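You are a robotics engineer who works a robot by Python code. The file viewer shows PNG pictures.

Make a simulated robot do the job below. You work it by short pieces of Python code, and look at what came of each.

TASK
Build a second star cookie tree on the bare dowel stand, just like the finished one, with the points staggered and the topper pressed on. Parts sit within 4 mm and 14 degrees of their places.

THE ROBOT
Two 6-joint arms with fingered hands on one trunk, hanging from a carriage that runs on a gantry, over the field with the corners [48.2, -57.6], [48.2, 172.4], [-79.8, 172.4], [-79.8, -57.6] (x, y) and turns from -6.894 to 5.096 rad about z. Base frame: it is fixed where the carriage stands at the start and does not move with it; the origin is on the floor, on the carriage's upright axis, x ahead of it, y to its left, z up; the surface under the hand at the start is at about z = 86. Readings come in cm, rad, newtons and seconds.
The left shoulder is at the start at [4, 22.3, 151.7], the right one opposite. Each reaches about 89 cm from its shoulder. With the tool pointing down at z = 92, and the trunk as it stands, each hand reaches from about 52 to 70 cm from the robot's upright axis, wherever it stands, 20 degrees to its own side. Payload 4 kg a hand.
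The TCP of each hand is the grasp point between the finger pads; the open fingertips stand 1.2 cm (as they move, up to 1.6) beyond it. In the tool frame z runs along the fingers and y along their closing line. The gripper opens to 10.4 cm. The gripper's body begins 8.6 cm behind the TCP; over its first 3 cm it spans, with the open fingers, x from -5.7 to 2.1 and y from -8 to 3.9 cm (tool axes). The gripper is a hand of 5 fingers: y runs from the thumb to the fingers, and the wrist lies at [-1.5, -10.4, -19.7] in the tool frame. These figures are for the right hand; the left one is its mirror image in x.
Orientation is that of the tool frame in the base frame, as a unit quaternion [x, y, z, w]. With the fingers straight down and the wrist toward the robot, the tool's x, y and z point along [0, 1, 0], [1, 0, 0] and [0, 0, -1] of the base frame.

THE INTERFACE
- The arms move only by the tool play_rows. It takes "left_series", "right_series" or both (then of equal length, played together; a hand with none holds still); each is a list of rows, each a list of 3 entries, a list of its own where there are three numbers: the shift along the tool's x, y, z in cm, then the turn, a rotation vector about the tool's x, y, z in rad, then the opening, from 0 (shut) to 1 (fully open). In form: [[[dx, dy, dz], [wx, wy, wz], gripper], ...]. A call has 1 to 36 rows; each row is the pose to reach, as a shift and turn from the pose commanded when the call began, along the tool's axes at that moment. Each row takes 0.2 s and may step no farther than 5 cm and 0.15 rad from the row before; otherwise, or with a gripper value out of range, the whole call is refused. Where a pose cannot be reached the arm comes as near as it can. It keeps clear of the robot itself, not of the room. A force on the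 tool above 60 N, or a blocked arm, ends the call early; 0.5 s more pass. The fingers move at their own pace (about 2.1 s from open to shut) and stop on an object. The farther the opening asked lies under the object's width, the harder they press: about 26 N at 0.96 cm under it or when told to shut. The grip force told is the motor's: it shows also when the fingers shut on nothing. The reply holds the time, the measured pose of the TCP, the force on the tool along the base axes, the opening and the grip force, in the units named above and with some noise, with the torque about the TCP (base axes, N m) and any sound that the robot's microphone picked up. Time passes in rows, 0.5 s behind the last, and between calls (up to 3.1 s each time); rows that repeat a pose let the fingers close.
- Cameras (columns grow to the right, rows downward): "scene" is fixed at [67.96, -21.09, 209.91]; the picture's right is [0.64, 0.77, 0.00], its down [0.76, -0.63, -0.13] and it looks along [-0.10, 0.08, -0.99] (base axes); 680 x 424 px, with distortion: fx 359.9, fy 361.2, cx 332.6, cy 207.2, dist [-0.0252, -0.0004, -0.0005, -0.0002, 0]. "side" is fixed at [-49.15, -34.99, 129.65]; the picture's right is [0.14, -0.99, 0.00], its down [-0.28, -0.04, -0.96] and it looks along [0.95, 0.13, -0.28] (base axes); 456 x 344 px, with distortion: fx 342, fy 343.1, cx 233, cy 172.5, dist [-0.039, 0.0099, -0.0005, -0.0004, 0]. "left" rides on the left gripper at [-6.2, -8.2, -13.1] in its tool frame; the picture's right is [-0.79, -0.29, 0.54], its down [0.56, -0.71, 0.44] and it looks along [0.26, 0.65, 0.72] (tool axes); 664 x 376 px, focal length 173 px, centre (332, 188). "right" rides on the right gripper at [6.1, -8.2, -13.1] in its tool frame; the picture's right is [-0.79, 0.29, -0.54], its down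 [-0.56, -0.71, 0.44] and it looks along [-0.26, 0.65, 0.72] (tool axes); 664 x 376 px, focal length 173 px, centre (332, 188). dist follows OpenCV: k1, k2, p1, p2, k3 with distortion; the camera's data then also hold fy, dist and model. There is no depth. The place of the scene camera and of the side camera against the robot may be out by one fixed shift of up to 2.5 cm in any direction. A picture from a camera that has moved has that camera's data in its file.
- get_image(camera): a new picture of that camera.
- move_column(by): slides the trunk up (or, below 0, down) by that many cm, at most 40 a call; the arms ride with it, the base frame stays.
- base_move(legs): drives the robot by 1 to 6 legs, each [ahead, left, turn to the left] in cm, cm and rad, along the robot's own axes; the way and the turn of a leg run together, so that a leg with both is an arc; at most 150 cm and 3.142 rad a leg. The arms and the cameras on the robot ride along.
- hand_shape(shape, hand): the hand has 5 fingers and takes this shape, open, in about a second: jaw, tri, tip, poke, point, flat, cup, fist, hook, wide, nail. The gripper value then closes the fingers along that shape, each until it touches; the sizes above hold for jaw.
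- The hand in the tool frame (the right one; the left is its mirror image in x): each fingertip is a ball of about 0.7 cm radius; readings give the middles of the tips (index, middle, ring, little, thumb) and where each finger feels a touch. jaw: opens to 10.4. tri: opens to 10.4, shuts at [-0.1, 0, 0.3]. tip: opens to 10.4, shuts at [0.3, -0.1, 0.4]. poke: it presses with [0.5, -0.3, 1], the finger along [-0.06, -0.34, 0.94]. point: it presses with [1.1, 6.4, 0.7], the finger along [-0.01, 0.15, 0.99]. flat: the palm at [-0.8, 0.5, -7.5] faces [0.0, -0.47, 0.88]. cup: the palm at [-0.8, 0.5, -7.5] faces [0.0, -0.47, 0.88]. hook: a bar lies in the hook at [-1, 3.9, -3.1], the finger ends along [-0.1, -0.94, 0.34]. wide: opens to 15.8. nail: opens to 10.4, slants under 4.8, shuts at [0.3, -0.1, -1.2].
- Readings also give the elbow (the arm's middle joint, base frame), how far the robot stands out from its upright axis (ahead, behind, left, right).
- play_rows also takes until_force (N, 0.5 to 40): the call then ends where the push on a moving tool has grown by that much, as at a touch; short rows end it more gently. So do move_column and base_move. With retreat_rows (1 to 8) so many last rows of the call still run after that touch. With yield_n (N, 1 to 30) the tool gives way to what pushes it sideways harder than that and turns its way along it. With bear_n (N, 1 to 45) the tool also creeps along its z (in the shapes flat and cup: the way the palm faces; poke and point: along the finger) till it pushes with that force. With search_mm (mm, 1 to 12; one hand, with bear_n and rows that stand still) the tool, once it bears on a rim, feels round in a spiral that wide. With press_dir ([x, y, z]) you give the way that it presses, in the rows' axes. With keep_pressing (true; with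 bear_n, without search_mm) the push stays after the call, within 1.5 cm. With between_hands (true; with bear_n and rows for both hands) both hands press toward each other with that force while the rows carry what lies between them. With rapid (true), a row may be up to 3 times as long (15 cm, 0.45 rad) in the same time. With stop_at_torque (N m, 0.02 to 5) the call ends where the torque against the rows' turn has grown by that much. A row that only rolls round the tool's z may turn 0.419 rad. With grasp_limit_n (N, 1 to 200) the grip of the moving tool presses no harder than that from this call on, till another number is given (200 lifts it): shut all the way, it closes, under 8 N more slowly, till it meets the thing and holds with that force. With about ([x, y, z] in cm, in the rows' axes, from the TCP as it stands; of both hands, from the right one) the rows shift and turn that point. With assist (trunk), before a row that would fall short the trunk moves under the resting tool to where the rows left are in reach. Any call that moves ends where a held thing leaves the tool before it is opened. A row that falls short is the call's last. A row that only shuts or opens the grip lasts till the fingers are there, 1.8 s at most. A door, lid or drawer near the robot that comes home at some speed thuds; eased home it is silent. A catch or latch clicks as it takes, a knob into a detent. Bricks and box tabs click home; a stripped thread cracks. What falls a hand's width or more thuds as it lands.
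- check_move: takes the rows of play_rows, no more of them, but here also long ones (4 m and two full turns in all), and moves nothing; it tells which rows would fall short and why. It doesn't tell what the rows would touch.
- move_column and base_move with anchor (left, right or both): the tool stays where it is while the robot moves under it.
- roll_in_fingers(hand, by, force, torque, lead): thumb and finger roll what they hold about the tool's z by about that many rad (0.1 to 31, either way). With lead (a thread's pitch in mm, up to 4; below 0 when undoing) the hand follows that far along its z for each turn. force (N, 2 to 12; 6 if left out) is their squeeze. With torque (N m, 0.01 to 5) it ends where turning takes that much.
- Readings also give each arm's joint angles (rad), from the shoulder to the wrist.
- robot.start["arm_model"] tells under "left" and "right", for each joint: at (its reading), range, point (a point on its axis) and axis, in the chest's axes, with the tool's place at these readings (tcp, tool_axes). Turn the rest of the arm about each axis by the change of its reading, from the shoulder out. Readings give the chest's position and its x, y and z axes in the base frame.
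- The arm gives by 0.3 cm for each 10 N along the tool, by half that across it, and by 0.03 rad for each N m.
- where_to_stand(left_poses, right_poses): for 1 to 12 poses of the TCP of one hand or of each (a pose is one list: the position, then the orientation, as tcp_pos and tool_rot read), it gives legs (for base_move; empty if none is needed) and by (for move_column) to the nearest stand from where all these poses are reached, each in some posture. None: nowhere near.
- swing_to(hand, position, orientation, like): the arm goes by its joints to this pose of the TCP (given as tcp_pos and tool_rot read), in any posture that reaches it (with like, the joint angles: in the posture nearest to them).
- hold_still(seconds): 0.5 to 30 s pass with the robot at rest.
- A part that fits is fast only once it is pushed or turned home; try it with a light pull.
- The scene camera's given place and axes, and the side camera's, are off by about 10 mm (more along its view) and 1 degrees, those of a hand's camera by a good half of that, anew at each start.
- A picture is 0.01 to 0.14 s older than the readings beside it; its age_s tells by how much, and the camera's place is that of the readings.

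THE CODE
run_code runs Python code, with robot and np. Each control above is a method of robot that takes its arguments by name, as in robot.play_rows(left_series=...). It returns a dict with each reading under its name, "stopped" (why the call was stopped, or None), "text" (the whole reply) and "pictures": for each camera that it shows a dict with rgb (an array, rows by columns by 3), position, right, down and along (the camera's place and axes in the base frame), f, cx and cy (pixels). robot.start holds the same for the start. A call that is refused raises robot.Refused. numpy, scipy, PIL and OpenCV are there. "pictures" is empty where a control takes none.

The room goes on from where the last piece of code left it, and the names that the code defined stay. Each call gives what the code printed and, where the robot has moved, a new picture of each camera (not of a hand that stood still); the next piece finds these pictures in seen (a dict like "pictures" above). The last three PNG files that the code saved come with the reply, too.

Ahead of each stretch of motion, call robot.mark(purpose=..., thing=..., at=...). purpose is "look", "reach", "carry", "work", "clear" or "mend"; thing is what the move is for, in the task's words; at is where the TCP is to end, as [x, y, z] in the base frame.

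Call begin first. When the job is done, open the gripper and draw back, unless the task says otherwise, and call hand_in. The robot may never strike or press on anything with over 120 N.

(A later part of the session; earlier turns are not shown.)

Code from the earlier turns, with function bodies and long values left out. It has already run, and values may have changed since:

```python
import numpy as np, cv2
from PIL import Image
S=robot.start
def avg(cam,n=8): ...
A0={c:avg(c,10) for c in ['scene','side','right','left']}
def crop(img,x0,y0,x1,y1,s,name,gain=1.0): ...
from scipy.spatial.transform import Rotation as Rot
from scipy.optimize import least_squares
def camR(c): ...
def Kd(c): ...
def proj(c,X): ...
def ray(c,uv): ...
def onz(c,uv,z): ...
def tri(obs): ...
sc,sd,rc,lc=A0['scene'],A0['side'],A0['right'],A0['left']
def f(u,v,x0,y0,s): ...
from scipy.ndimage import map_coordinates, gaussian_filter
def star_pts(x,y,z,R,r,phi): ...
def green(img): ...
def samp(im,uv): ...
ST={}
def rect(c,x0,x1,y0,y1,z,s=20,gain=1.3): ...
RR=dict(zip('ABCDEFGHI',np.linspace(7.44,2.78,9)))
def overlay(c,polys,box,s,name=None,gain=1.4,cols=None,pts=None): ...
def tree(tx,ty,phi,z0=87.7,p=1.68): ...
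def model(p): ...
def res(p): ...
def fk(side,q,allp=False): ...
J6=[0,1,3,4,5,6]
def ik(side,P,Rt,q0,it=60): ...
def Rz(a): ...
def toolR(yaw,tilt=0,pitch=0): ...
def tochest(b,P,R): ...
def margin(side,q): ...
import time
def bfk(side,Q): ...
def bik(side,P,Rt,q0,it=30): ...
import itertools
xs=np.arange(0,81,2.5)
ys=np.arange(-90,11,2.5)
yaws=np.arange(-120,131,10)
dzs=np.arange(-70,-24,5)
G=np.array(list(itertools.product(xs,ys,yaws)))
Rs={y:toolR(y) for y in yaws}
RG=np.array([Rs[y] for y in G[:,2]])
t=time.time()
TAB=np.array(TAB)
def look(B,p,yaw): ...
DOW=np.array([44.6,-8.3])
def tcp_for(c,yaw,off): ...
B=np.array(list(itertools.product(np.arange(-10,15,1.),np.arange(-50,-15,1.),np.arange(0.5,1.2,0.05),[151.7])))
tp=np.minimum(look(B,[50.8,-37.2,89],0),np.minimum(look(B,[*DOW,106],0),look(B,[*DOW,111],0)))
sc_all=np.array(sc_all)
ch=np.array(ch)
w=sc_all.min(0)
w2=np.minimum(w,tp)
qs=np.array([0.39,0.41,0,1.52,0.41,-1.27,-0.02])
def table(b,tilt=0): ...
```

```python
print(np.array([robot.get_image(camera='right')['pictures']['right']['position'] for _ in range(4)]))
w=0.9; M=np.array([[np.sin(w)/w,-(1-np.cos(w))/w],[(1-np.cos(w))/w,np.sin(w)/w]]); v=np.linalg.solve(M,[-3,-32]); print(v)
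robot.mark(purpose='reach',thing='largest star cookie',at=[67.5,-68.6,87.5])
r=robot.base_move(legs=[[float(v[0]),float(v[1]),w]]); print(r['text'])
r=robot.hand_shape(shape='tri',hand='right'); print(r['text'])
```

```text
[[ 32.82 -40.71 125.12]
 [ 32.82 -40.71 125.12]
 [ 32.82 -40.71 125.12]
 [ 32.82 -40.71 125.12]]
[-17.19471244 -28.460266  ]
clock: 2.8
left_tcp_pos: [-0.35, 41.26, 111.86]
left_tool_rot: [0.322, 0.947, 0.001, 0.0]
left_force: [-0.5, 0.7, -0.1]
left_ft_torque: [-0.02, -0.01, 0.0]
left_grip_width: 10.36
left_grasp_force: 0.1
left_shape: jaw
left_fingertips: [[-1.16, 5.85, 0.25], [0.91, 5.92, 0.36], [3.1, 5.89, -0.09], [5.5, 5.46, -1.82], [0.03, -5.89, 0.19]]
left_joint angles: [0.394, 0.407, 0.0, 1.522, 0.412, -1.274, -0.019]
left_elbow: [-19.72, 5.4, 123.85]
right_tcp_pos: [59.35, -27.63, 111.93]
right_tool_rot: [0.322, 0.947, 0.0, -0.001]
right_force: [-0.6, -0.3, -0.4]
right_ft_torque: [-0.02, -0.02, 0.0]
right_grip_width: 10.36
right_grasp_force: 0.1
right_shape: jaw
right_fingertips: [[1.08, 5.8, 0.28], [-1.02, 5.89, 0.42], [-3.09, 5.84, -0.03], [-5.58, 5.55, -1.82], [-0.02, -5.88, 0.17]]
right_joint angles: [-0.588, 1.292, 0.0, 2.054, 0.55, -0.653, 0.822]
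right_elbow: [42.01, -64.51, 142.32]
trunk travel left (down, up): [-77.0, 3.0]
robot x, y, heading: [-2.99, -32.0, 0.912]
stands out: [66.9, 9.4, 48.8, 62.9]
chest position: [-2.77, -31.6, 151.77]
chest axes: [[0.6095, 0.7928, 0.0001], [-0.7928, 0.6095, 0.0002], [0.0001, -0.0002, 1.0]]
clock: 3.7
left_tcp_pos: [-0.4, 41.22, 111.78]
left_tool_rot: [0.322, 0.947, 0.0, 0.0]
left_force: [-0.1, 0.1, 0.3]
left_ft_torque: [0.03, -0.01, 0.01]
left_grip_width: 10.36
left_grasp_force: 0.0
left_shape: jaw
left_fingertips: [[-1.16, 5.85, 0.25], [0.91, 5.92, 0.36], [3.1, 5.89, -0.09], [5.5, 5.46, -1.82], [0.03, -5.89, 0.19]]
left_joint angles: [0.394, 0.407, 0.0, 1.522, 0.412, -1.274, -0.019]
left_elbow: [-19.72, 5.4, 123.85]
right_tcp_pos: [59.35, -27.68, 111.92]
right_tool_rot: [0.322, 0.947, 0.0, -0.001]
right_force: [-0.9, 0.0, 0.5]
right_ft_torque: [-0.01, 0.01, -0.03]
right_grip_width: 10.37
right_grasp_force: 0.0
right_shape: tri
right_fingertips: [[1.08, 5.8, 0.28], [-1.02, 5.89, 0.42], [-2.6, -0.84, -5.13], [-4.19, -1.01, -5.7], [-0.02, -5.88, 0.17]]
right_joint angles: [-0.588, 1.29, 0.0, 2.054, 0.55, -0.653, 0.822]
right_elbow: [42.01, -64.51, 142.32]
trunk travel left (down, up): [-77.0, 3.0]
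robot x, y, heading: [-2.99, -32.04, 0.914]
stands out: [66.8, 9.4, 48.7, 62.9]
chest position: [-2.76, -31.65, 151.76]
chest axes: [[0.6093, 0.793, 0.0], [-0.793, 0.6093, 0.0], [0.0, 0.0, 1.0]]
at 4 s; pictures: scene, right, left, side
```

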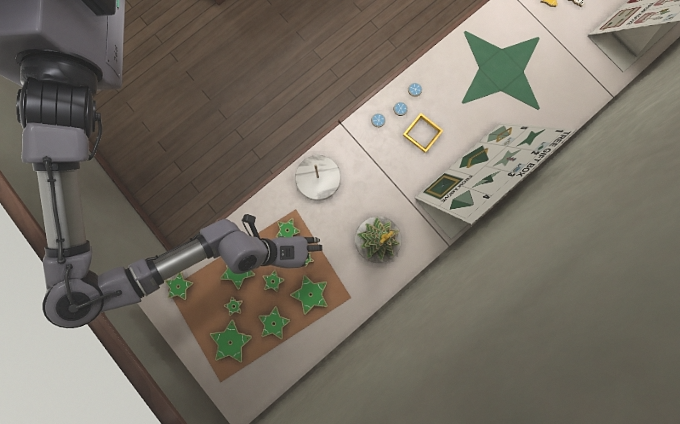

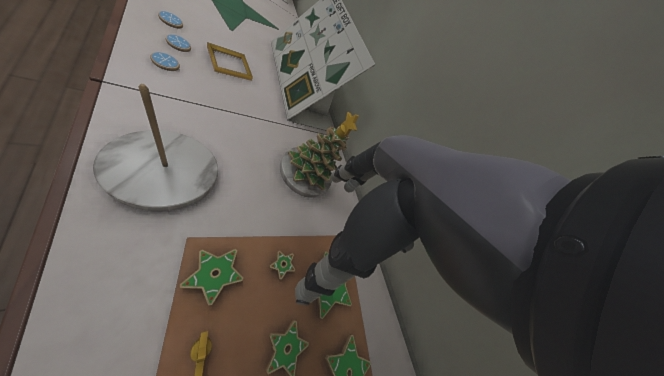

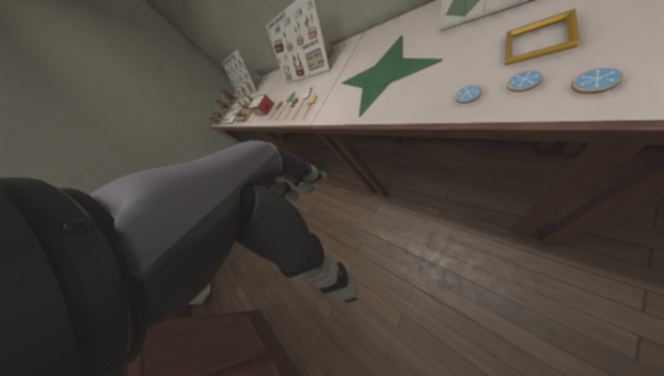

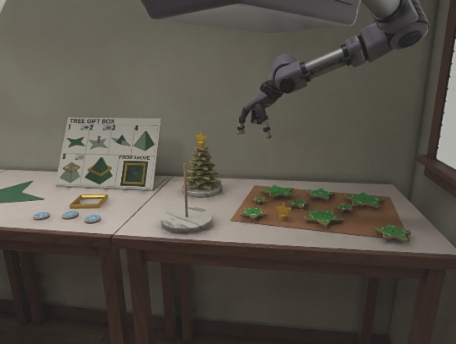

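```python
last=r
def snap(cams=('scene','side','right'),n=6):
    out={c:avg(c,n) for c in cams}
    for c in out: out[c]['name']=c
    return out
for c in A0: A0[c]['name']=c
A1=snap()
def toolpose(r): return np.array(r['right_tcp_pos']),Rot.from_quat(r['right_tool_rot']).as_matrix()
for rr,cc in ((S,A0['right']),(last,A1['right'])):
    p,R=toolpose(rr); print(R.T@(cc['position']-p),(camR(cc)@R).round(4))
def adj(c,d):
    # d: shift (3, along the camera's axes) and turn (3)
    q=dict(c); Rc=camR(c); q['position']=c['position']+Rc.T@d[:3]
    Rn=Rot.from_rotvec(d[3:]).as_matrix()@Rc; q['right'],q['down'],q['along']=Rn
    return q
CAL={k:np.zeros(6) for k in ('scene','side','right','left')}
def cal(c): return adj(c,CAL[c['name']])
def GR(c):
    if 'gr' not in c:
        f_=c['f32']; c['gr']=gaussian_filter(f_[...,1]-0.9*f_[...,0]-0.1*f_[...,2],0.4)
    return c['gr']
def sampc(im,uv): return map_coordinates(im,[uv[...,1],uv[...,0]],order=3,mode='nearest')
RHO=0.68
def star_edges(c,to3,Rg,rg,win=2.5,thr=5):
    # to3: maps (n,2) star-plane coordinates to base frame; returns pixel points and edge ids (10 = hole ring)
    V=star_pts(0,0,0,Rg,rg,0)[:,:2]; P=[];N=[];ID=[]
    for j in range(10):
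        a,b=V[j],V[(j+1)%10]; d=(b-a)/np.linalg.norm(b-a); 
        if j%2: a,b=b,a
        for t in np.linspace(0.25,0.88,8): P.append(a+(b-a)*t); N.append([d[1],-d[0]]); ID.append(j)
    for a in np.arange(16)*np.pi/8: u=np.array([np.cos(a),np.sin(a)]); P.append(RHO*u); N.append(-u); ID.append(10)
    P=np.array(P);N=np.array(N);ID=np.array(ID); Tn=np.c_[-N[:,1],N[:,0]]
    uv=proj(c,to3(P)); tn=proj(c,to3(P+0.01*Tn))-uv; n0=proj(c,to3(P+0.01*N))-uv
    n=np.c_[tn[:,1],-tn[:,0]]; n/=np.linalg.norm(n,axis=1)[:,None]; n*=np.sign((n*n0).sum(1))[:,None]
    s=np.arange(-win,win+0.01,0.1); g=GR(c); H,W=g.shape
    pr=sampc(g,uv[:,None]+s[None,:,None]*n[:,None]); dv=-np.gradient(pr,0.1,axis=1); k=dv.argmax(1); ar=np.arange(len(k))
    ok=(k>0)&(k<len(s)-1)&(dv.max(1)>thr)&(uv[:,0]>3)&(uv[:,0]<W-4)&(uv[:,1]>3)&(uv[:,1]<H-4)
    e=uv+s[k][:,None]*n
    ins=sampc(g,e-1.2*n); out=sampc(g,e+1.5*n); ok&=(ins>12)&(out<ins-8)
    im=c['f32']; ro=sampc(im[...,0],e+0.8*n)-sampc(im[...,2],e+0.8*n); ok&=ro>12   # tan rim, not a grey finger
    scale=np.abs((n0*n).sum(1))/0.01
    return e[ok],ID[ok],scale[ok]
def edge_res(xy,ID,Rg,rg,rho=None):
    V=star_pts(0,0,0,Rg,rg,0)[:,:2]; j=np.minimum(ID,9); a=V[j]; d=V[(j+1)%10]-a; d/=np.linalg.norm(d,axis=1)[:,None]
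    r=(xy[:,0]-a[:,0])*d[:,1]-(xy[:,1]-a[:,1])*d[:,0]
    return np.where(ID==10,(RHO if rho is None else rho)-np.hypot(*xy.T),r)
def mk3(x,y,z,phi):
    cs,sn=np.cos(phi),np.sin(phi)
    return lambda P: np.c_[x+cs*P[:,0]-sn*P[:,1],y+sn*P[:,0]+cs*P[:,1],np.full(len(P),z)]
def loc(X,x,y,phi):
    cs,sn=np.cos(phi),np.sin(phi); dx=X[:,0]-x; dy=X[:,1]-y
    return np.c_[cs*dx+sn*dy,-sn*dx+cs*dy]
def fitstar(c,k,x,y,phi,z,wins=(4,3,2,2)):
    GR(c); cc=cal(c); p=np.array([x,y,phi,0.0]); R=RR[k]; 
    for w in wins:
        e,ID,scl=star_edges(cc,mk3(p[0],p[1],z,p[2]),R-0.3+2*p[3],0.56*R-0.16+p[3],w)
        if len(e)<15: return None
        X=onz(cc,e,z)
        o=least_squares(lambda p:np.r_[edge_res(loc(X,*p[:3]),ID,R-0.3+2*p[3],0.56*R-0.16+p[3])*scl,p[3]*5],p,loss='cauchy',f_scale=0.4); p=o.x
    g=np.abs(o.fun[:-1])<0.9
    return dict(p=p,e=e[g],ID=ID[g],scl=scl[g],rms=o.fun[:-1][g].std(),n=g.sum(),k=k,c=c)
OBS=[]
for nm,c in (('sc',A0['scene']),('r0',A0['right']),('r1',A1['right']),('sd',A0['side'])):
    for k in 'ABCDEFGHI':
        o=fitstar(c,k,ST[k]['x'],ST[k]['y'],ST[k]['phi'],87.55)
        if o: print(nm,k,o['p'][:2].round(2),np.degrees(o['p'][2]).round(1),o['p'][3].round(2),o['n'],round(o['rms'],2)); OBS.append(o)
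crop(A1['right']['f32'],80,60,400,376,3.5,'a.png',1.6)
```

```text
[  6.22  -8.17 -13.26] [[-0.7882  0.2889 -0.5434]
 [-0.559  -0.7055  0.4358]
 [-0.2574  0.6473  0.7175]]
[  6.11143195  -8.12002227 -12.90322974] [[-0.7882  0.2895 -0.5431]
 [-0.5589 -0.706   0.4349]
 [-0.2574  0.6463  0.7183]]
sc A [ 68.81 -65.78] -7.3 -0.03 96 0.25
sc B [ 73.66 -35.55] 15.8 -0.03 96 0.27
sc C [ 51.91 -49.7 ] -33.0 -0.02 94 0.25
sc D [ 73.2  -50.92] -9.9 -0.02 95 0.26
sc E [ 43.42 -68.2 ] -8.3 -0.06 96 0.23
sc F [ 52.07 -28.11] -26.8 -0.04 96 0.19
sc G [ 62.29 -42.57] -12.5 -0.03 94 0.16
sc H [ 60.36 -57.75] 9.8 -0.09 87 0.12
sc I [ 63.46 -29.24] 32.2 -0.03 79 0.18
r0 A [ 68.27 -66.5 ] -9.9 0.13 20 0.22
r0 B [ 73.92 -35.46] 15.3 0.03 94 0.26
r0 C [ 51.41 -49.73] -33.9 0.01 91 0.31
r0 D [ 73.2  -51.14] -11.1 -0.0 63 0.21
r0 E [ 42.44 -68.5 ] -9.2 -0.05 77 0.26
r0 F [ 51.86 -27.65] -27.5 -0.01 86 0.3
r0 G [ 62.14 -42.52] -14.1 -0.03 89 0.19
r0 H [ 59.97 -58.03] 8.3 -0.05 73 0.15
r0 I [ 63.59 -28.94] 33.2 -0.06 75 0.16
r1 B [ 72.99 -35.67] 15.0 -0.03 28 0.28
r1 D [ 72.31 -51.21] -10.9 -0.01 46 0.36
r1 F [ 51.3  -27.92] -27.4 -0.03 87 0.35
r1 G [ 61.43 -42.67] -13.9 -0.05 84 0.36
r1 I [ 62.81 -29.2 ] 31.9 -0.1 82 0.24
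sd A [ 68.7 -65.6] -8.4 0.03 64 0.21
sd B [ 73.92 -35.27] 14.4 0.0 65 0.21
sd C [ 51.78 -49.18] -33.7 0.0 70 0.2
sd D [ 73.43 -50.61] -9.9 0.02 57 0.23
sd E [ 42.91 -67.72] -8.5 -0.01 68 0.19
sd F [ 52.13 -27.47] -27.2 0.04 62 0.2
sd G [ 62.42 -42.  ] -14.9 0.07 52 0.18
sd H [ 60.2  -57.46] 6.6 0.03 47 0.22
sd I [ 63.64 -28.92] 33.5 0.19 28 0.16
at 4 s; pictures: a.png
```

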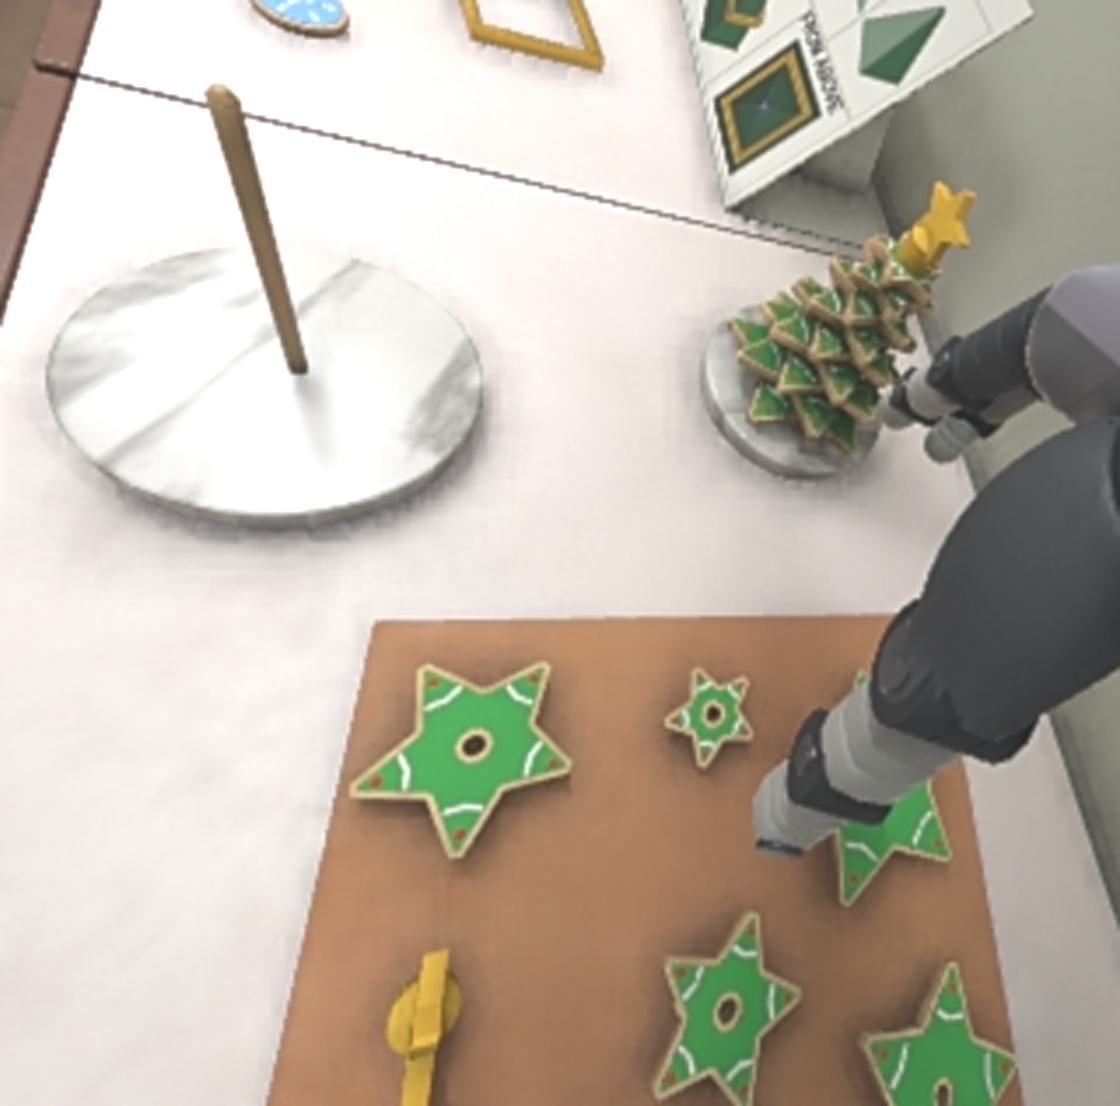

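```python
from scipy.spatial.transform import Slerp
CMD=dict(p=np.array([59.35,-27.65,111.9]),R=toolpose(last)[1],g=1.0)
LOG=[]
def yaw_of(R): return np.degrees(np.arctan2(R[1,1],R[0,1]))
def bez(ctrl,u):
    c=np.array(ctrl,float)[None].repeat(len(u),0)
    while c.shape[1]>1: c=c[:,:-1]*(1-u)[:,None,None]+c[:,1:]*u[:,None,None]
    return c[:,0]
def rounded(pts,rad):
    pts=[np.array(p,float) for p in pts]; out=[pts[0][None]]
    for i in range(1,len(pts)-1):
        a,b,c=pts[i-1:i+2]; rr=rad[i-1] if np.ndim(rad) else rad
        la=min(rr,np.linalg.norm(a-b)*(1 if i==1 else .5)); lc=min(rr,np.linalg.norm(c-b)*(1 if i==len(pts)-2 else .5))
        out.append(bez([b+(a-b)/np.linalg.norm(a-b)*la,b,b+(c-b)/np.linalg.norm(c-b)*lc],np.linspace(0,1,20)))
    out.append(pts[-1][None]); return np.vstack(out)
def plan(pts,R1,g1=None,rad=6,vmax=4.2,wmax=0.13,turn=(0,1),gspan=(0,1),nmin=2,acc=3):
    # poses along a rounded path from the commanded pose, eased at both ends
    Pp=rounded([CMD['p']]+list(pts),rad); s=np.r_[0,np.cumsum(np.linalg.norm(np.diff(Pp,axis=0),axis=1))]; L=max(s[-1],1e-6)
    rv=Rot.from_matrix(R1@CMD['R'].T).as_rotvec(); g1=CMD['g'] if g1 is None else g1
    for n in range(nmin,80):
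        i=np.arange(n)+0.5; v=np.minimum(1,np.minimum(i,n-i)/acc); u=np.cumsum(v)/v.sum()
        w=np.clip((u-turn[0])/(turn[1]-turn[0]),0,1)
        if np.diff(np.r_[0,u]).max()*L<=vmax and np.diff(np.r_[0,w]).max()*np.linalg.norm(rv)<=wmax: break
    gg=np.clip((u-gspan[0])/(gspan[1]-gspan[0]),0,1)
    return [(np.array([np.interp(ui*L,s,Pp[:,j]) for j in range(3)]),Rot.from_rotvec(rv*wi).as_matrix()@CMD['R'],CMD['g']+(g1-CMD['g'])*gi) for ui,wi,gi in zip(u,w,gg)]
def rows_of(poses):
    return [[(CMD['R'].T@(p-CMD['p'])).tolist(),Rot.from_matrix(CMD['R'].T@R).as_rotvec().tolist(),float(np.clip(g,0,1))] for p,R,g in poses]
def brief(r):
    p,R=toolpose(r)
    print('t',r['clock'],'stop',r['stopped'],'tcp',p,'cmd',CMD['p'].round(2),'yaw',round(yaw_of(R),1),'roterr',np.degrees(Rot.from_matrix(R@CMD['R'].T).as_rotvec()).round(2),'F',r['right_force'],'T',r['right_ft_torque'],'w',r['right_grip_width'],'gf',r['right_grasp_force'],'chest',r['chest position'])
    known=('clock','left_','right_tcp','right_tool','right_force:','right_ft','right_grip','right_grasp','right_shape','right_elbow','trunk travel','robot x','stands out','chest ')
    for l in r['text'].split('\n'):
        if not l.startswith(known): print('   ',l)
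def play(poses,**kw):
    global last
    r=robot.play_rows(right_series=rows_of(poses),**kw); last=r
    CMD['p'],CMD['R'],CMD['g']=poses[-1]
    brief(r); LOG.append((dict(CMD),{k:v for k,v in r.items() if k!='pictures'}))
    return r
def check(poses):
    r=robot.check_move(right_series=rows_of(poses)); print(len(poses),r['text']); return r
def grip_pose(x,y,yaw,off,z,oy=0):
    R=toolR(yaw); return np.array([x,y,z])-off*R[:,0]-oy*R[:,1],R
pA,RA=grip_pose(68.6,-65.8,-25.8,3.4,92.6)
ps=plan([pA+[0,1,7],pA],RA,rad=10,turn=(0,0.9)); check(ps)
```

```text
15 right hand would fall short: row 2, 3, 4, 5, 6, 7, 8, 9, 10, 11, 12, 13, 14, 15 (row 2: the arm can't take that pose from this posture; short by 2.1 cm and 0.07 rad; another posture of the arm reaches the last pose; with assist the robot looks for a place from which the rows are in reach)
right fingertips at the last pose, as now bent (base frame): [[73.0, -70.4, 92.3], [72.1, -72.3, 92.2], [65.4, -70.8, 97.7], [64.4, -72.1, 98.3], [62.0, -66.3, 92.4]]
at 4 s; pictures: scene, side
```

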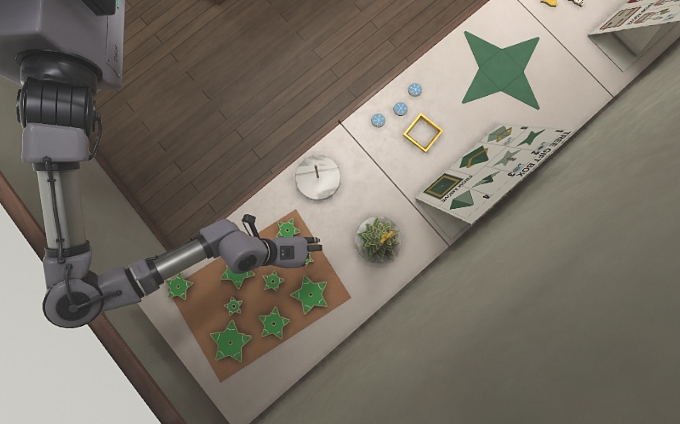

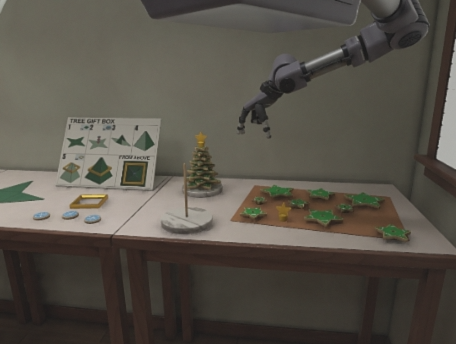

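```python
def chest(r=None):
    r=r or last; ax=r['chest axes']; return (r['chest position'][0],r['chest position'][1],np.arctan2(ax[0][1],ax[0][0]),r['chest position'][2])
b=chest(); q0=np.array(last['right_joint angles'])
for z in (94,98):
    q1,e=ik('right',*tochest(b,[pA[0],pA[1],z],RA),qs); print(q1.round(2),e)
    for u in np.linspace(0,1,9):
        p,R,pts,_=fk('right',q0+(q1-q0)*u,True); W=lambda v:Rz(b[2])@v+[b[0],b[1],b[3]]
        print(round(u,2),W(p).round(1),(Rz(b[2])@R[:,2]).round(2),W(pts[3]).round(0))
```

```text
[-0.7   0.94  0.    1.1   0.2  -0.45  1.8 ] 0.00019761615124149943
0.0 [ 59.4 -27.6 111.9] [-0.  0. -1.] [ 42. -64. 142.]
0.12 [ 62.6 -31.2 109.3] [-0.02  0.01 -1.  ] [ 41. -65. 141.]
0.25 [ 65.3 -35.4 106.7] [-0.04  0.02 -1.  ] [ 40. -65. 140.]
0.38 [ 67.3 -40.1 104.2] [-0.05  0.03 -1.  ] [ 39. -66. 139.]
0.5 [ 68.7 -45.2 101.7] [-0.05  0.04 -1.  ] [ 38. -66. 138.]
0.62 [ 69.4 -50.8  99.4] [-0.04  0.04 -1.  ] [ 37. -67. 137.]
0.75 [ 69.4 -56.6  97.3] [-0.03  0.03 -1.  ] [ 36. -67. 136.]
0.88 [ 68.6 -62.7  95.5] [-0.02  0.02 -1.  ] [ 34. -67. 135.]
1.0 [ 67.1 -68.9  94. ] [ 0. -0. -1.] [ 33. -68. 134.]
[-0.97  1.13  0.    1.26  0.16 -0.44  2.13] 0.0008447457195460097
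0.0 [ 59.4 -27.6 111.9] [-0.  0. -1.] [ 42. -64. 142.]
0.12 [ 61.6 -31.4 109. ] [-0.05  0.   -1.  ] [ 41. -65. 142.]
0.25 [ 63.4 -35.6 106.4] [-0.08  0.01 -1.  ] [ 41. -66. 141.]
0.38 [ 64.9 -40.3 103.9] [-0.1   0.02 -1.  ] [ 40. -66. 141.]
0.5 [ 66.1 -45.4 101.8] [-0.1   0.02 -0.99] [ 39. -67. 141.]
0.62 [ 66.9 -50.9 100.1] [-0.09  0.03 -1.  ] [ 38. -67. 141.]
0.75 [ 67.3 -56.7  98.9] [-0.07  0.03 -1.  ] [ 37. -68. 141.]
0.88 [ 67.4 -62.7  98.1] [-0.04  0.02 -1.  ] [ 37. -69. 141.]
1.0 [ 67.1 -68.9  98. ] [ 0.  0. -1.] [ 36. -69. 141.]
at 4 s; pictures: none, as the robot has not moved
```

```python
def jcheck(poses,show=True):
    b=chest(); q=np.array(last['right_joint angles']); worst=0; out=[]
    for p,R,g in poses:
        qn,e=ik('right',*tochest(b,p,R),q); out.append(np.r_[qn[J6],e,np.abs(qn-q).max()]); q=qn
    out=np.array(out)
    if show: print('ik err',out[:,6].max().round(2),'max dq',out[:,7].max().round(2),'q1 range',out[:,1].min().round(2),out[:,1].max().round(2),'elbow min',out[:,2].min().round(2),'wrist',out[:,4].min().round(2),out[:,4].max().round(2))
    return out
def jplan(p1,R1,g1=None,vmax=4.0,wmax=0.13,acc=3,lift=0):
    b=chest(); q0,_=ik('right',*tochest(b,CMD['p'],CMD['R']),np.array(last['right_joint angles'])); q1,e=ik('right',*tochest(b,p1,R1),qs); assert e<0.1
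    g1=CMD['g'] if g1 is None else g1
    for n in range(3,60):
        i=np.arange(n)+0.5; v=np.minimum(1,np.minimum(i,n-i)/acc); u=np.cumsum(v)/v.sum(); ps=[]
        for ui in u:
            p,R=fk('right',q0+(q1-q0)*ui); ps.append((Rz(b[2])@p+[b[0],b[1],b[3]],Rz(b[2])@R,CMD['g']+(g1-CMD['g'])*ui))
        ps[-1]=(np.array(p1,float),R1,g1); al=[(CMD['p'],CMD['R'],0)]+ps
        if max(np.linalg.norm(x[0]-y[0]) for x,y in zip(al,ps))<=vmax and max(Rot.from_matrix(x[1].T@y[1]).magnitude() for x,y in zip(al,ps))<=wmax: return ps
ps=jplan(pA,RA); jcheck(ps); c=check(ps)
if 'fall short' not in c['text']:
    robot.mark(purpose='reach',thing='largest star cookie',at=[float(pA[0]),float(pA[1]),87.5]); play(ps)
```

```text
ik err 0.01 max dq 0.07 q1 range 0.9 1.28 elbow min 1.03 wrist -0.65 -0.44
17 every row is in reach
right fingertips at the last pose, as now bent (base frame): [[73.0, -70.4, 92.3], [72.1, -72.3, 92.2], [65.4, -70.8, 97.7], [64.4, -72.1, 98.3], [62.0, -66.3, 92.4]]
t 7.6 stop None tcp [ 67.33 -68.83  92.68] cmd [ 67.12 -68.86  92.6 ] yaw -25.8 roterr [ 0.12 -0.19 -0.03] F [1.0, -0.1, -0.4] T [-0.02, 0.02, 0.02] w 10.37 gf 0.1 chest [-2.75, -31.65, 151.77]
    right_fingertips: [[1.08, 5.8, 0.28], [-1.02, 5.89, 0.42], [-2.54, -0.77, -5.49], [-4.22, -1.06, -6.07], [-0.02, -5.96, 0.15]]
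    right_joint angles: [-0.621, 0.901, 0.0, 1.035, 0.201, -0.44, 1.717]
    right joints allow a turn about the tool's z of: [1.222, -0.349]
at 8 s; pictures: scene, right, side
```

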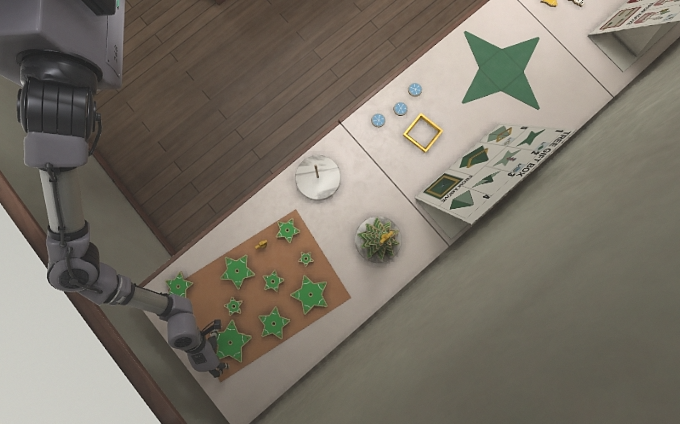

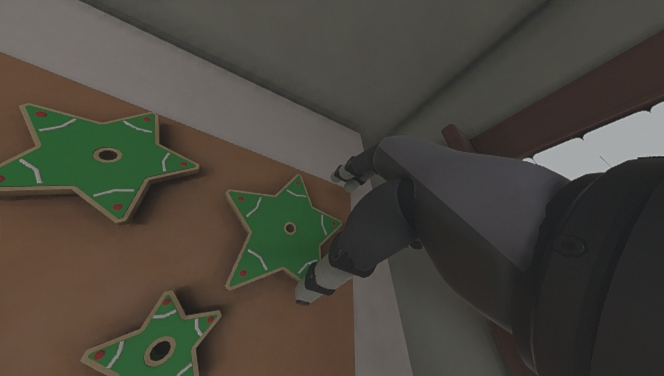

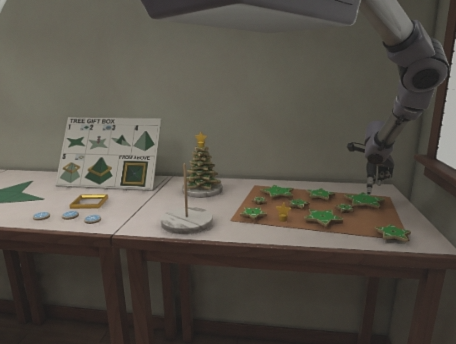

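```python
TM=np.array([6.12,-8.18,-13.1]); RM=np.array([[-0.7882,0.2892,-0.5432],[-0.559,-0.7057,0.4354],[-0.2574,0.6468,0.7179]])
RM=Rot.from_matrix(RM).as_matrix()
def settool(c,r,cmd=None):
    p,R=toolpose(r); R2=Rot.from_matrix(camR(c).T@RM).as_matrix()
    Rm=Rot.from_matrix([R,R2]).mean().as_matrix(); p2=c['position']-Rm@TM
    print('tcp',p,'from camera',p2.round(2),'rot diff',np.degrees(Rot.from_matrix(R@R2.T).as_rotvec()).round(2))
    c['tp']=(p+p2)/2; c['tR']=Rm
    c['position']=c['tp']+Rm@TM; c['right'],c['down'],c['along']=RM@Rm.T
    c['dv']=np.zeros(6)
def cal(c):
    return adj(adj(c,c['dv']),CAL[c['name']]) if 'dv' in c else adj(c,CAL[c['name']])
A2=snap()
settool(A0['right'],S); settool(A1['right'],{'right_tcp_pos':[59.35,-27.655,111.925],'right_tool_rot':[0.322,0.947,0.0,-0.001]}); settool(A2['right'],last)
for k in 'ADH':
    o=fitstar(A2['right'],k,ST[k]['x']-0.3,ST[k]['y']-0.1,ST[k]['phi'],87.55,wins=(10,6,4,3,2,2))
    if o: print(k,o['p'][:2].round(2),np.degrees(o['p'][2]).round(1),o['p'][3].round(2),o['n'],round(o['rms'],2)); OBS.append(o)
OBS=[o for o in OBS if o['n']>40]
GP=dict(z=87.55,R0=7.44,dR=0.583,ratio=0.56,inset=0.16,rho=0.68)
def gshape(k,G=GP):
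    R=G['R0']-G['dR']*'ABCDEFGHI'.index(k); return R-2*G['inset'],G['ratio']*R-1.09*G['inset']
PTS={}; POBS=[]   # named points and their pixel observations
EXTRA=[]
def BA(verbose=True):
    views=[];
    for c in [o['c'] for o in OBS]+[o[0] for o in POBS]:
        if 'dv' in c and not any(c is v for v in views): views.append(c)
    names=list(PTS); K='ABCDEFGHI'; gk=list(GP); cams=['scene','side','right']
    x0=np.r_[np.concatenate([CAL[n] for n in cams]),np.concatenate([v['dv'] for v in views]),np.concatenate([[ST[k]['x'],ST[k]['y'],ST[k]['phi']] for k in K]),[GP[g] for g in gk],np.zeros(3),np.concatenate([PTS[n] for n in names]) if names else []]
    def unpack(x):
        i=0
        for n in cams: CAL[n]=x[i:i+6]; i+=6
        for v in views: v['dv']=x[i:i+6]; i+=6
        for k in K: ST[k]['x'],ST[k]['y'],ST[k]['phi']=x[i:i+3]; i+=3
        for g in gk: GP[g]=x[i]; i+=1
        bias=x[i:i+3]; i+=3
        for n in names: PTS[n]=x[i:i+3]; i+=3
        return bias
    def res(x):
        bias=unpack(x); r=[]; cache={}
        def cc(c):
            if id(c) not in cache: cache[id(c)]=cal(c)
            return cache[id(c)]
        for o in OBS:
            s=ST[o['k']]; X=onz(cc(o['c']),o['e'],GP['z'])
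            r.append((edge_res(loc(X,s['x'],s['y'],s['phi']),o['ID'],*gshape(o['k']),GP['rho'])*o['scl']+bias[cams.index(o['c']['name'])]*np.where(o['ID']==10,0,1))/0.7)
        for c,n,uv,sg in POBS: r.append((proj(cc(c),PTS[n])[0]-uv)/sg)
        for fn in EXTRA: r.append(fn(cc))
        r.append(CAL['scene']/[1.5,1.5,2,.015,.015,.015]); r.append(CAL['side']/[1.5,1.5,2,.015,.015,.015]); r.append(CAL['right']/[.4,.4,.5,.008,.008,.008])
        for v in views: r.append(v['dv']/[.06,.06,.06,.0012,.0012,.0012])
        r.append([(GP['z']-87.7)/0.5]); r.append(bias/0.3)
        return np.concatenate(r)
    o=least_squares(res,x0,x_scale='jac',loss='soft_l1',f_scale=2,max_nfev=12); bias=unpack(o.x)
    sd_=np.sqrt(np.diag(np.linalg.pinv(o.jac.T@o.jac)))
    if verbose:
        for j,n in enumerate(cams): print(n,CAL[n][:3].round(2),np.degrees(CAL[n][3:]).round(2),'+-',sd_[6*j:6*j+3].round(2))
        for v in views[-6:]: print(' view',v['dv'][:3].round(2),np.degrees(v['dv'][3:]).round(2))
        i=18+6*len(views); print({g:round(GP[g],3) for g in gk},'sd z',sd_[i+27].round(2),'bias',bias.round(2),'rms',o.fun.std().round(2))
        for j,k in enumerate(K): print(k,round(ST[k]['x'],2),round(ST[k]['y'],2),round(np.degrees(ST[k]['phi']),1),sd_[i+3*j:i+3*j+2].round(2),end=' ; ')
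        print()
        for j,n in enumerate(names): print(n,PTS[n].round(2),sd_[i+27+len(gk)+3+3*j:][:3].round(2))
    return o
o=BA()
c=cal(A2['right'])
tipsw=[A2['right']['tp']+A2['right']['tR']@np.array(t) for t in last['right_fingertips']]
def circ(c,X,r):
    v=X-c['position']; v/=np.linalg.norm(v); a=np.cross(v,[0.1,0.2,1]); a/=np.linalg.norm(a); b=np.cross(v,a); t=np.linspace(0,2*np.pi,24)
    return X+r*(np.cos(t)[:,None]*a+np.sin(t)[:,None]*b)
polys=[star_pts(ST[k]['x'],ST[k]['y'],GP['z']-dz,RR[k],GP['ratio']*RR[k],ST[k]['phi']) for k in 'ADH' for dz in (0,0.8)]+[circ(c,t,0.7) for t in tipsw]
overlay(c,polys,(200,130,420,330),5,'a.png',gain=2.2)
overlay(c,polys,(0,80,240,260),5,'b.png',gain=2.2)
```

```text
tcp [ 40.99 -46.93 111.86] from camera [ 41.   -46.83 112.02] rot diff [ 0.    0.03 -0.  ]
tcp [ 59.35  -27.655 111.925] from camera [ 59.39 -27.64 111.72] rot diff [ 0.03 -0.02  0.  ]
tcp [ 67.33 -68.83  92.68] from camera [ 67.23 -68.79  92.72] rot diff [ 0.11 -0.    0.07]
A [ 68.17 -66.55] -8.0 0.0 85 0.43
D [ 72.85 -51.41] -10.9 0.02 72 0.51
H [ 59.61 -58.22] 8.5 -0.01 33 0.47
scene [ 0.17 -0.15 -1.38] [-0.05 -0.04 -0.39] +- [0.62 0.78 0.63]
side [ 0.42 -0.04 -0.61] [0.06 0.03 0.1 ] +- [0.53 0.36 0.41]
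right [-0.04 -0.08  0.28] [-0.1  -0.02  0.39] +- [0.22 0.22 0.27]
 view [-0.03 -0.    0.18] [ 0.03  0.   -0.06]
 view [0.26 0.06 0.12] [-0.03 -0.1   0.06]
 view [-0.45 -0.32 -0.12] [0.   0.03 0.01]
{'z': np.float64(87.562), 'R0': np.float64(7.606), 'dR': np.float64(0.619), 'ratio': np.float64(0.516), 'inset': np.float64(0.077), 'rho': np.float64(0.71)} sd z 0.34 bias [-0.1  -0.12 -0.02] rms 0.37
A 68.57 -66.11 -7.6 [0.33 0.23] ; B 73.66 -35.57 15.5 [0.28 0.24] ; C 51.57 -49.73 -33.6 [0.23 0.16] ; D 73.09 -51.11 -10.6 [0.31 0.23] ; E 42.81 -68.39 -8.8 [0.28 0.18] ; F 51.87 -27.92 -27.0 [0.2  0.19] ; G 62.11 -42.59 -13.4 [0.25 0.19] ; H 60.07 -57.93 8.9 [0.28 0.19] ; I 63.41 -29.13 32.5 [0.24 0.22] ;
at 8 s; pictures: a.png, b.png
```

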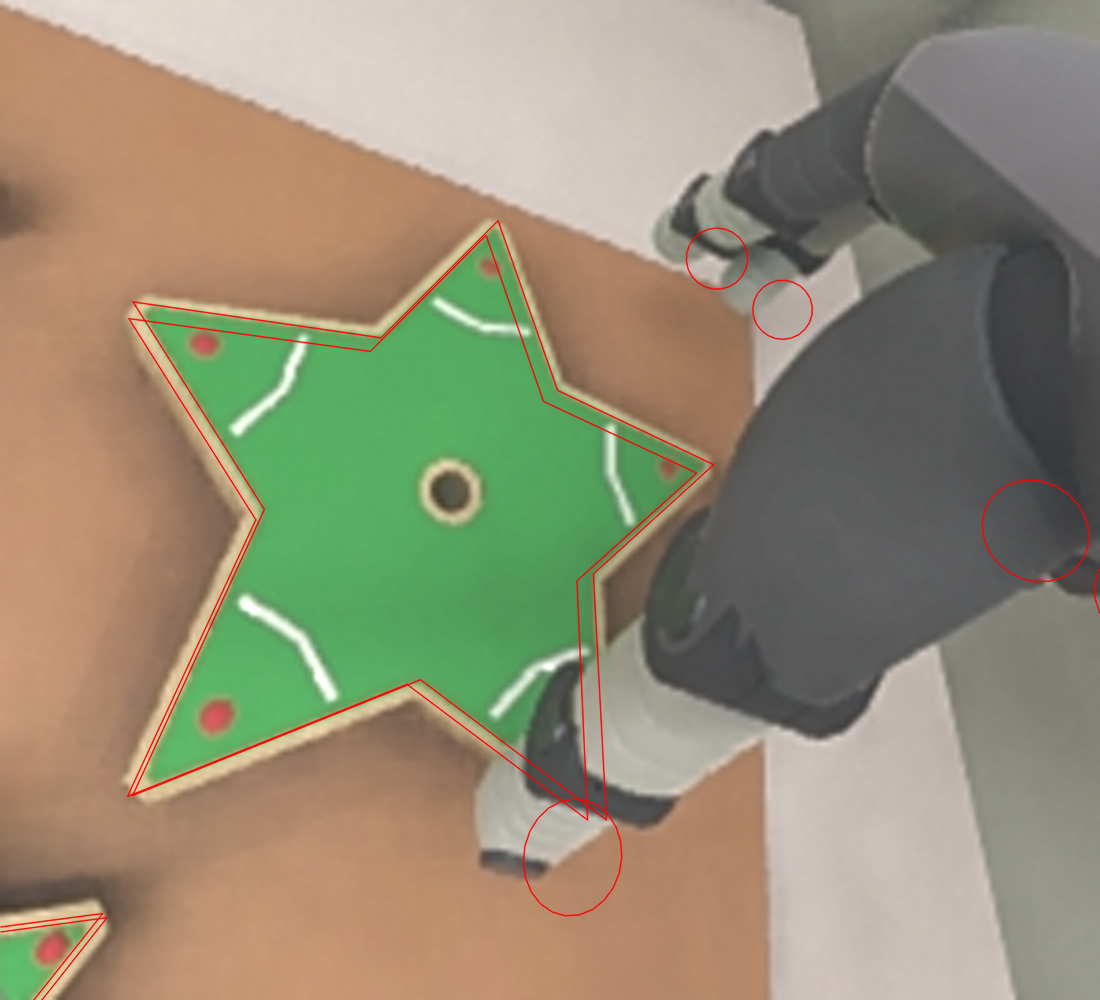

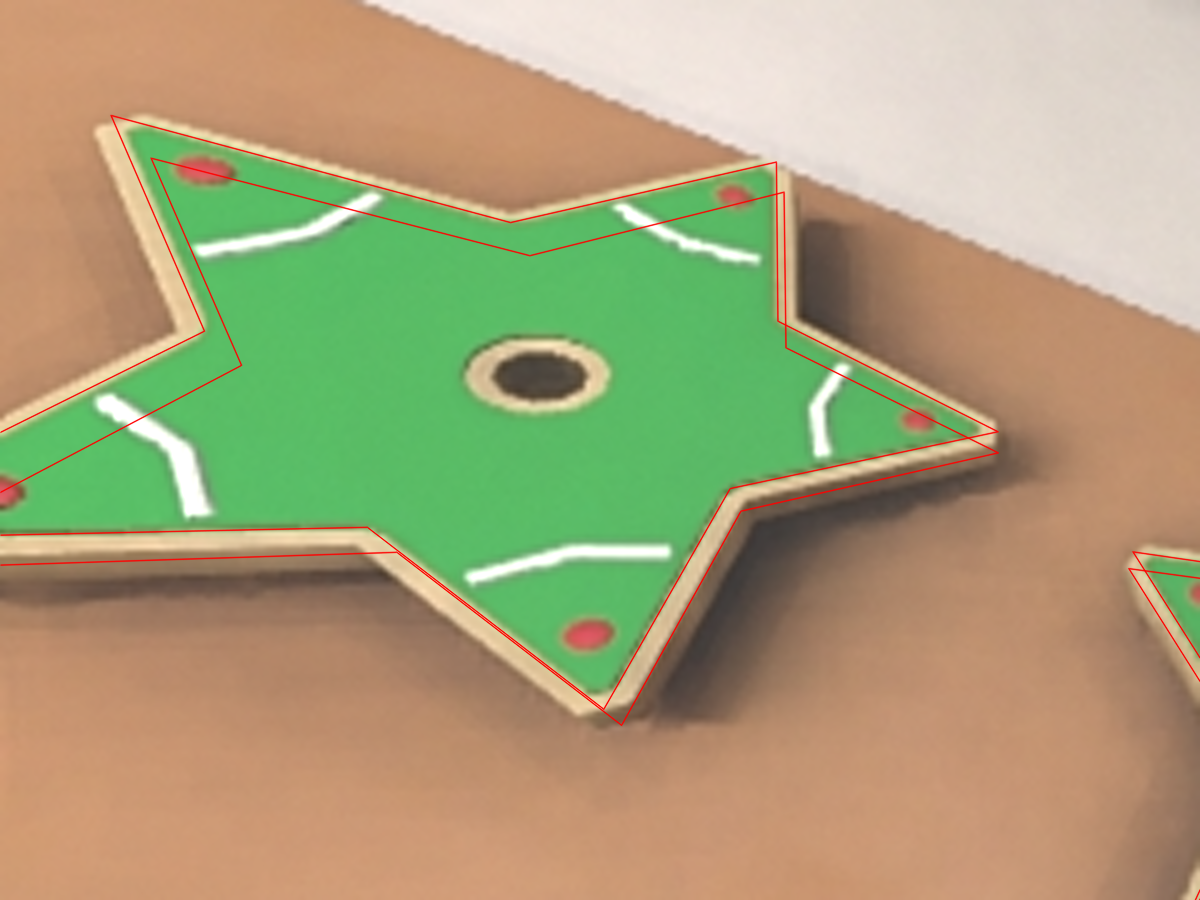

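```python
b=chest(); p,R=fk('right',np.array(last['right_joint angles'])); print('fk',(Rz(b[2])@p+[b[0],b[1],b[3]]).round(2),last['right_tcp_pos'])
GP=dict(z=87.55,Rg=7.2,dRg=0.58,rg=3.9,drg=0.32,rho=0.7)
def gshape(k,G=None):
    i='ABCDEFGHI'.index(k); return GP['Rg']-GP['dRg']*i,GP['rg']-GP['drg']*i
PRI=dict(right=[.7,.7,1.0,.012,.012,.012],z=(87.7,0.5),view=[.07,.07,.07,.0012,.0012,.0012])
def BA(verbose=True,nfev=15):
    views=[];
    for c in [o['c'] for o in OBS]+[o[0] for o in POBS]:
        if 'dv' in c and not any(c is v for v in views): views.append(c)
    names=list(PTS); K='ABCDEFGHI'; gk=list(GP); cams=['scene','side','right']
    x0=np.r_[np.concatenate([CAL[n] for n in cams]),np.concatenate([v['dv'] for v in views]),np.concatenate([[ST[k]['x'],ST[k]['y'],ST[k]['phi']] for k in K]),[GP[g] for g in gk],np.zeros(3),np.concatenate([PTS[n] for n in names]) if names else []]
    def unpack(x):
        i=0
        for n in cams: CAL[n]=x[i:i+6]; i+=6
        for v in views: v['dv']=x[i:i+6]; i+=6
        for k in K: ST[k]['x'],ST[k]['y'],ST[k]['phi']=x[i:i+3]; i+=3
        for g in gk: GP[g]=float(x[i]); i+=1
        bias=x[i:i+3]; i+=3
        for n in names: PTS[n]=x[i:i+3]; i+=3
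        return bias
    def res(x):
        bias=unpack(x); r=[]; cache={}
        def cc(c):
            if id(c) not in cache: cache[id(c)]=cal(c)
            return cache[id(c)]
        for o in OBS:
            s=ST[o['k']]; X=onz(cc(o['c']),o['e'],GP['z'])
            o['res']=(edge_res(loc(X,s['x'],s['y'],s['phi']),o['ID'],*gshape(o['k']),GP['rho'])*o['scl']+bias[cams.index(o['c']['name'])]*np.where(o['ID']==10,0,1)); r.append(o['res']/0.8)
        for c,n,uv,sg in POBS: r.append((proj(cc(c),PTS[n])[0]-uv)/sg)
        for fn in EXTRA: r.append(fn(cc))
        r.append(CAL['scene']/[1.5,1.5,2,.015,.015,.015]); r.append(CAL['side']/[1.5,1.5,2,.015,.015,.015]); r.append(CAL['right']/PRI['right'])
        for v in views: r.append(v['dv']/PRI['view'])
        r.append([(GP['z']-PRI['z'][0])/PRI['z'][1]]); r.append(bias/0.3)
        return np.concatenate(r)
    o=least_squares(res,x0,x_scale='jac',max_nfev=nfev); res(o.x); bias=unpack(o.x)
    sd_=np.sqrt(np.diag(np.linalg.pinv(o.jac.T@o.jac)))
    if verbose:
        for j,n in enumerate(cams): print(n,CAL[n][:3].round(2),np.degrees(CAL[n][3:]).round(2),'+-',sd_[6*j:6*j+3].round(2))
        print('mount shift in tool axes',(RM.T@CAL['right'][:3]).round(2))
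        for v in views[-6:]: print(' view',(camR(v).T@v['dv'][:3]).round(2),np.degrees(v['dv'][3:]).round(2))
        i=18+6*len(views); print({g:round(GP[g],3) for g in gk},'sd z',sd_[i+27].round(2),'bias',bias.round(2),'rms',o.fun.std().round(2),'cost',round(o.cost,1))
        for j,k in enumerate(K): print(k,round(ST[k]['x'],2),round(ST[k]['y'],2),round(np.degrees(ST[k]['phi']),1),sd_[i+3*j:i+3*j+2].round(2),end=' ; ')
        print()
        for j,n in enumerate(names): print(n,PTS[n].round(2),sd_[i+27+len(gk)+3+3*j:][:3].round(2))
    return o
o=BA()
print([(o['k'],o['c']['name'],round(float(np.sqrt((o['res']**2).mean())),2)) for o in OBS])
c=cal(A2['right'])
overlay(c,[circ(c,t,0.7) for t in tipsw],(280,140,390,320),7,'a.png',gain=2.2)
a=overlay(cal(A2['side']),[circ(cal(A2['side']),t,0.7) for t in tipsw],(340,140,410,215),8,gain=2)
tw1=[A1['right']['tp']+A1['right']['tR']@np.array(t) for t in last['right_fingertips']]
b_=overlay(cal(A1['side']),[circ(cal(A1['side']),t,0.7) for t in tw1],(225,75,295,150),8,gain=2)
a2=overlay(cal(A2['scene']),[circ(cal(A2['scene']),t,0.7) for t in tipsw],(180,320,250,395),8,gain=2)
b2=overlay(cal(A1['scene']),[circ(cal(A1['scene']),t,0.7) for t in tw1],(265,210,335,285),8,gain=1.5)
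Image.fromarray(np.vstack([np.hstack([a,b_]),np.hstack([a2,b2])])).save('b.png')
```

```text
fk [ 67.4  -68.83  92.84] [67.33, -68.83, 92.68]
scene [ 0.79  0.26 -1.28] [-0.17  0.5  -0.99] +- [0.6  0.8  0.58]
side [ 0.72 -0.23 -1.55] [ 0.15 -0.05 -0.16] +- [0.42 0.43 0.35]
right [0.1  0.26 0.05] [ 0.36 -0.19  0.06] +- [0.25 0.21 0.3 ]
mount shift in tool axes [-0.24 -0.12  0.09]
 view [ 0.   -0.02 -0.03] [ 0.04 -0.01 -0.05]
 view [-0.    0.   -0.01] [-0.03  0.02  0.02]
 view [-0.    0.01  0.04] [-0.   -0.02  0.03]
{'z': 87.611, 'Rg': 7.501, 'dRg': 0.614, 'rg': 3.852, 'drg': 0.324, 'rho': 0.711} sd z 0.41 bias [-0.09 -0.1   0.01] rms 0.24 cost 72.4
A 67.78 -66.75 -8.2 [0.16 0.16] ; B 73.17 -36.22 15.0 [0.15 0.17] ; C 50.95 -50.23 -34.1 [0.11 0.12] ; D 72.46 -51.75 -11.2 [0.15 0.16] ; E 41.99 -68.89 -9.2 [0.13 0.13] ; F 51.47 -28.37 -27.6 [0.12 0.13] ; G 61.57 -43.14 -13.9 [0.13 0.14] ; H 59.38 -58.51 8.4 [0.13 0.13] ; I 62.98 -29.69 32.0 [0.14 0.15] ; 
[('A', 'scene', 0.12), ('B', 'scene', 0.16), ('C', 'scene', 0.15), ('D', 'scene', 0.15), ('E', 'scene', 0.21), ('F', 'scene', 0.15), ('G', 'scene', 0.11), ('H', 'scene', 0.19), ('I', 'scene', 0.26), ('B', 'right', 0.15), ('C', 'right', 0.15), ('D', 'right', 0.18), ('E', 'right', 0.13), ('F', 'right', 0.16), ('G', 'right', 0.14), ('H', 'right', 0.17), ('I', 'right', 0.27), ('D', 'right', 0.2), ('F', 'right', 0.17), ('G', 'right', 0.19), ('I', 'right', 0.2), ('A', 'side', 0.22), ('B', 'side', 0.26), ('C', 'side', 0.18), ('D', 'side', 0.3), ('E', 'side', 0.2), ('F', 'side', 0.25), ('G', 'side', 0.27), ('H', 'side', 0.29), ('A', 'right', 0.21), ('D', 'right', 0.16)]
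at 8 s; pictures: a.png, b.png
```

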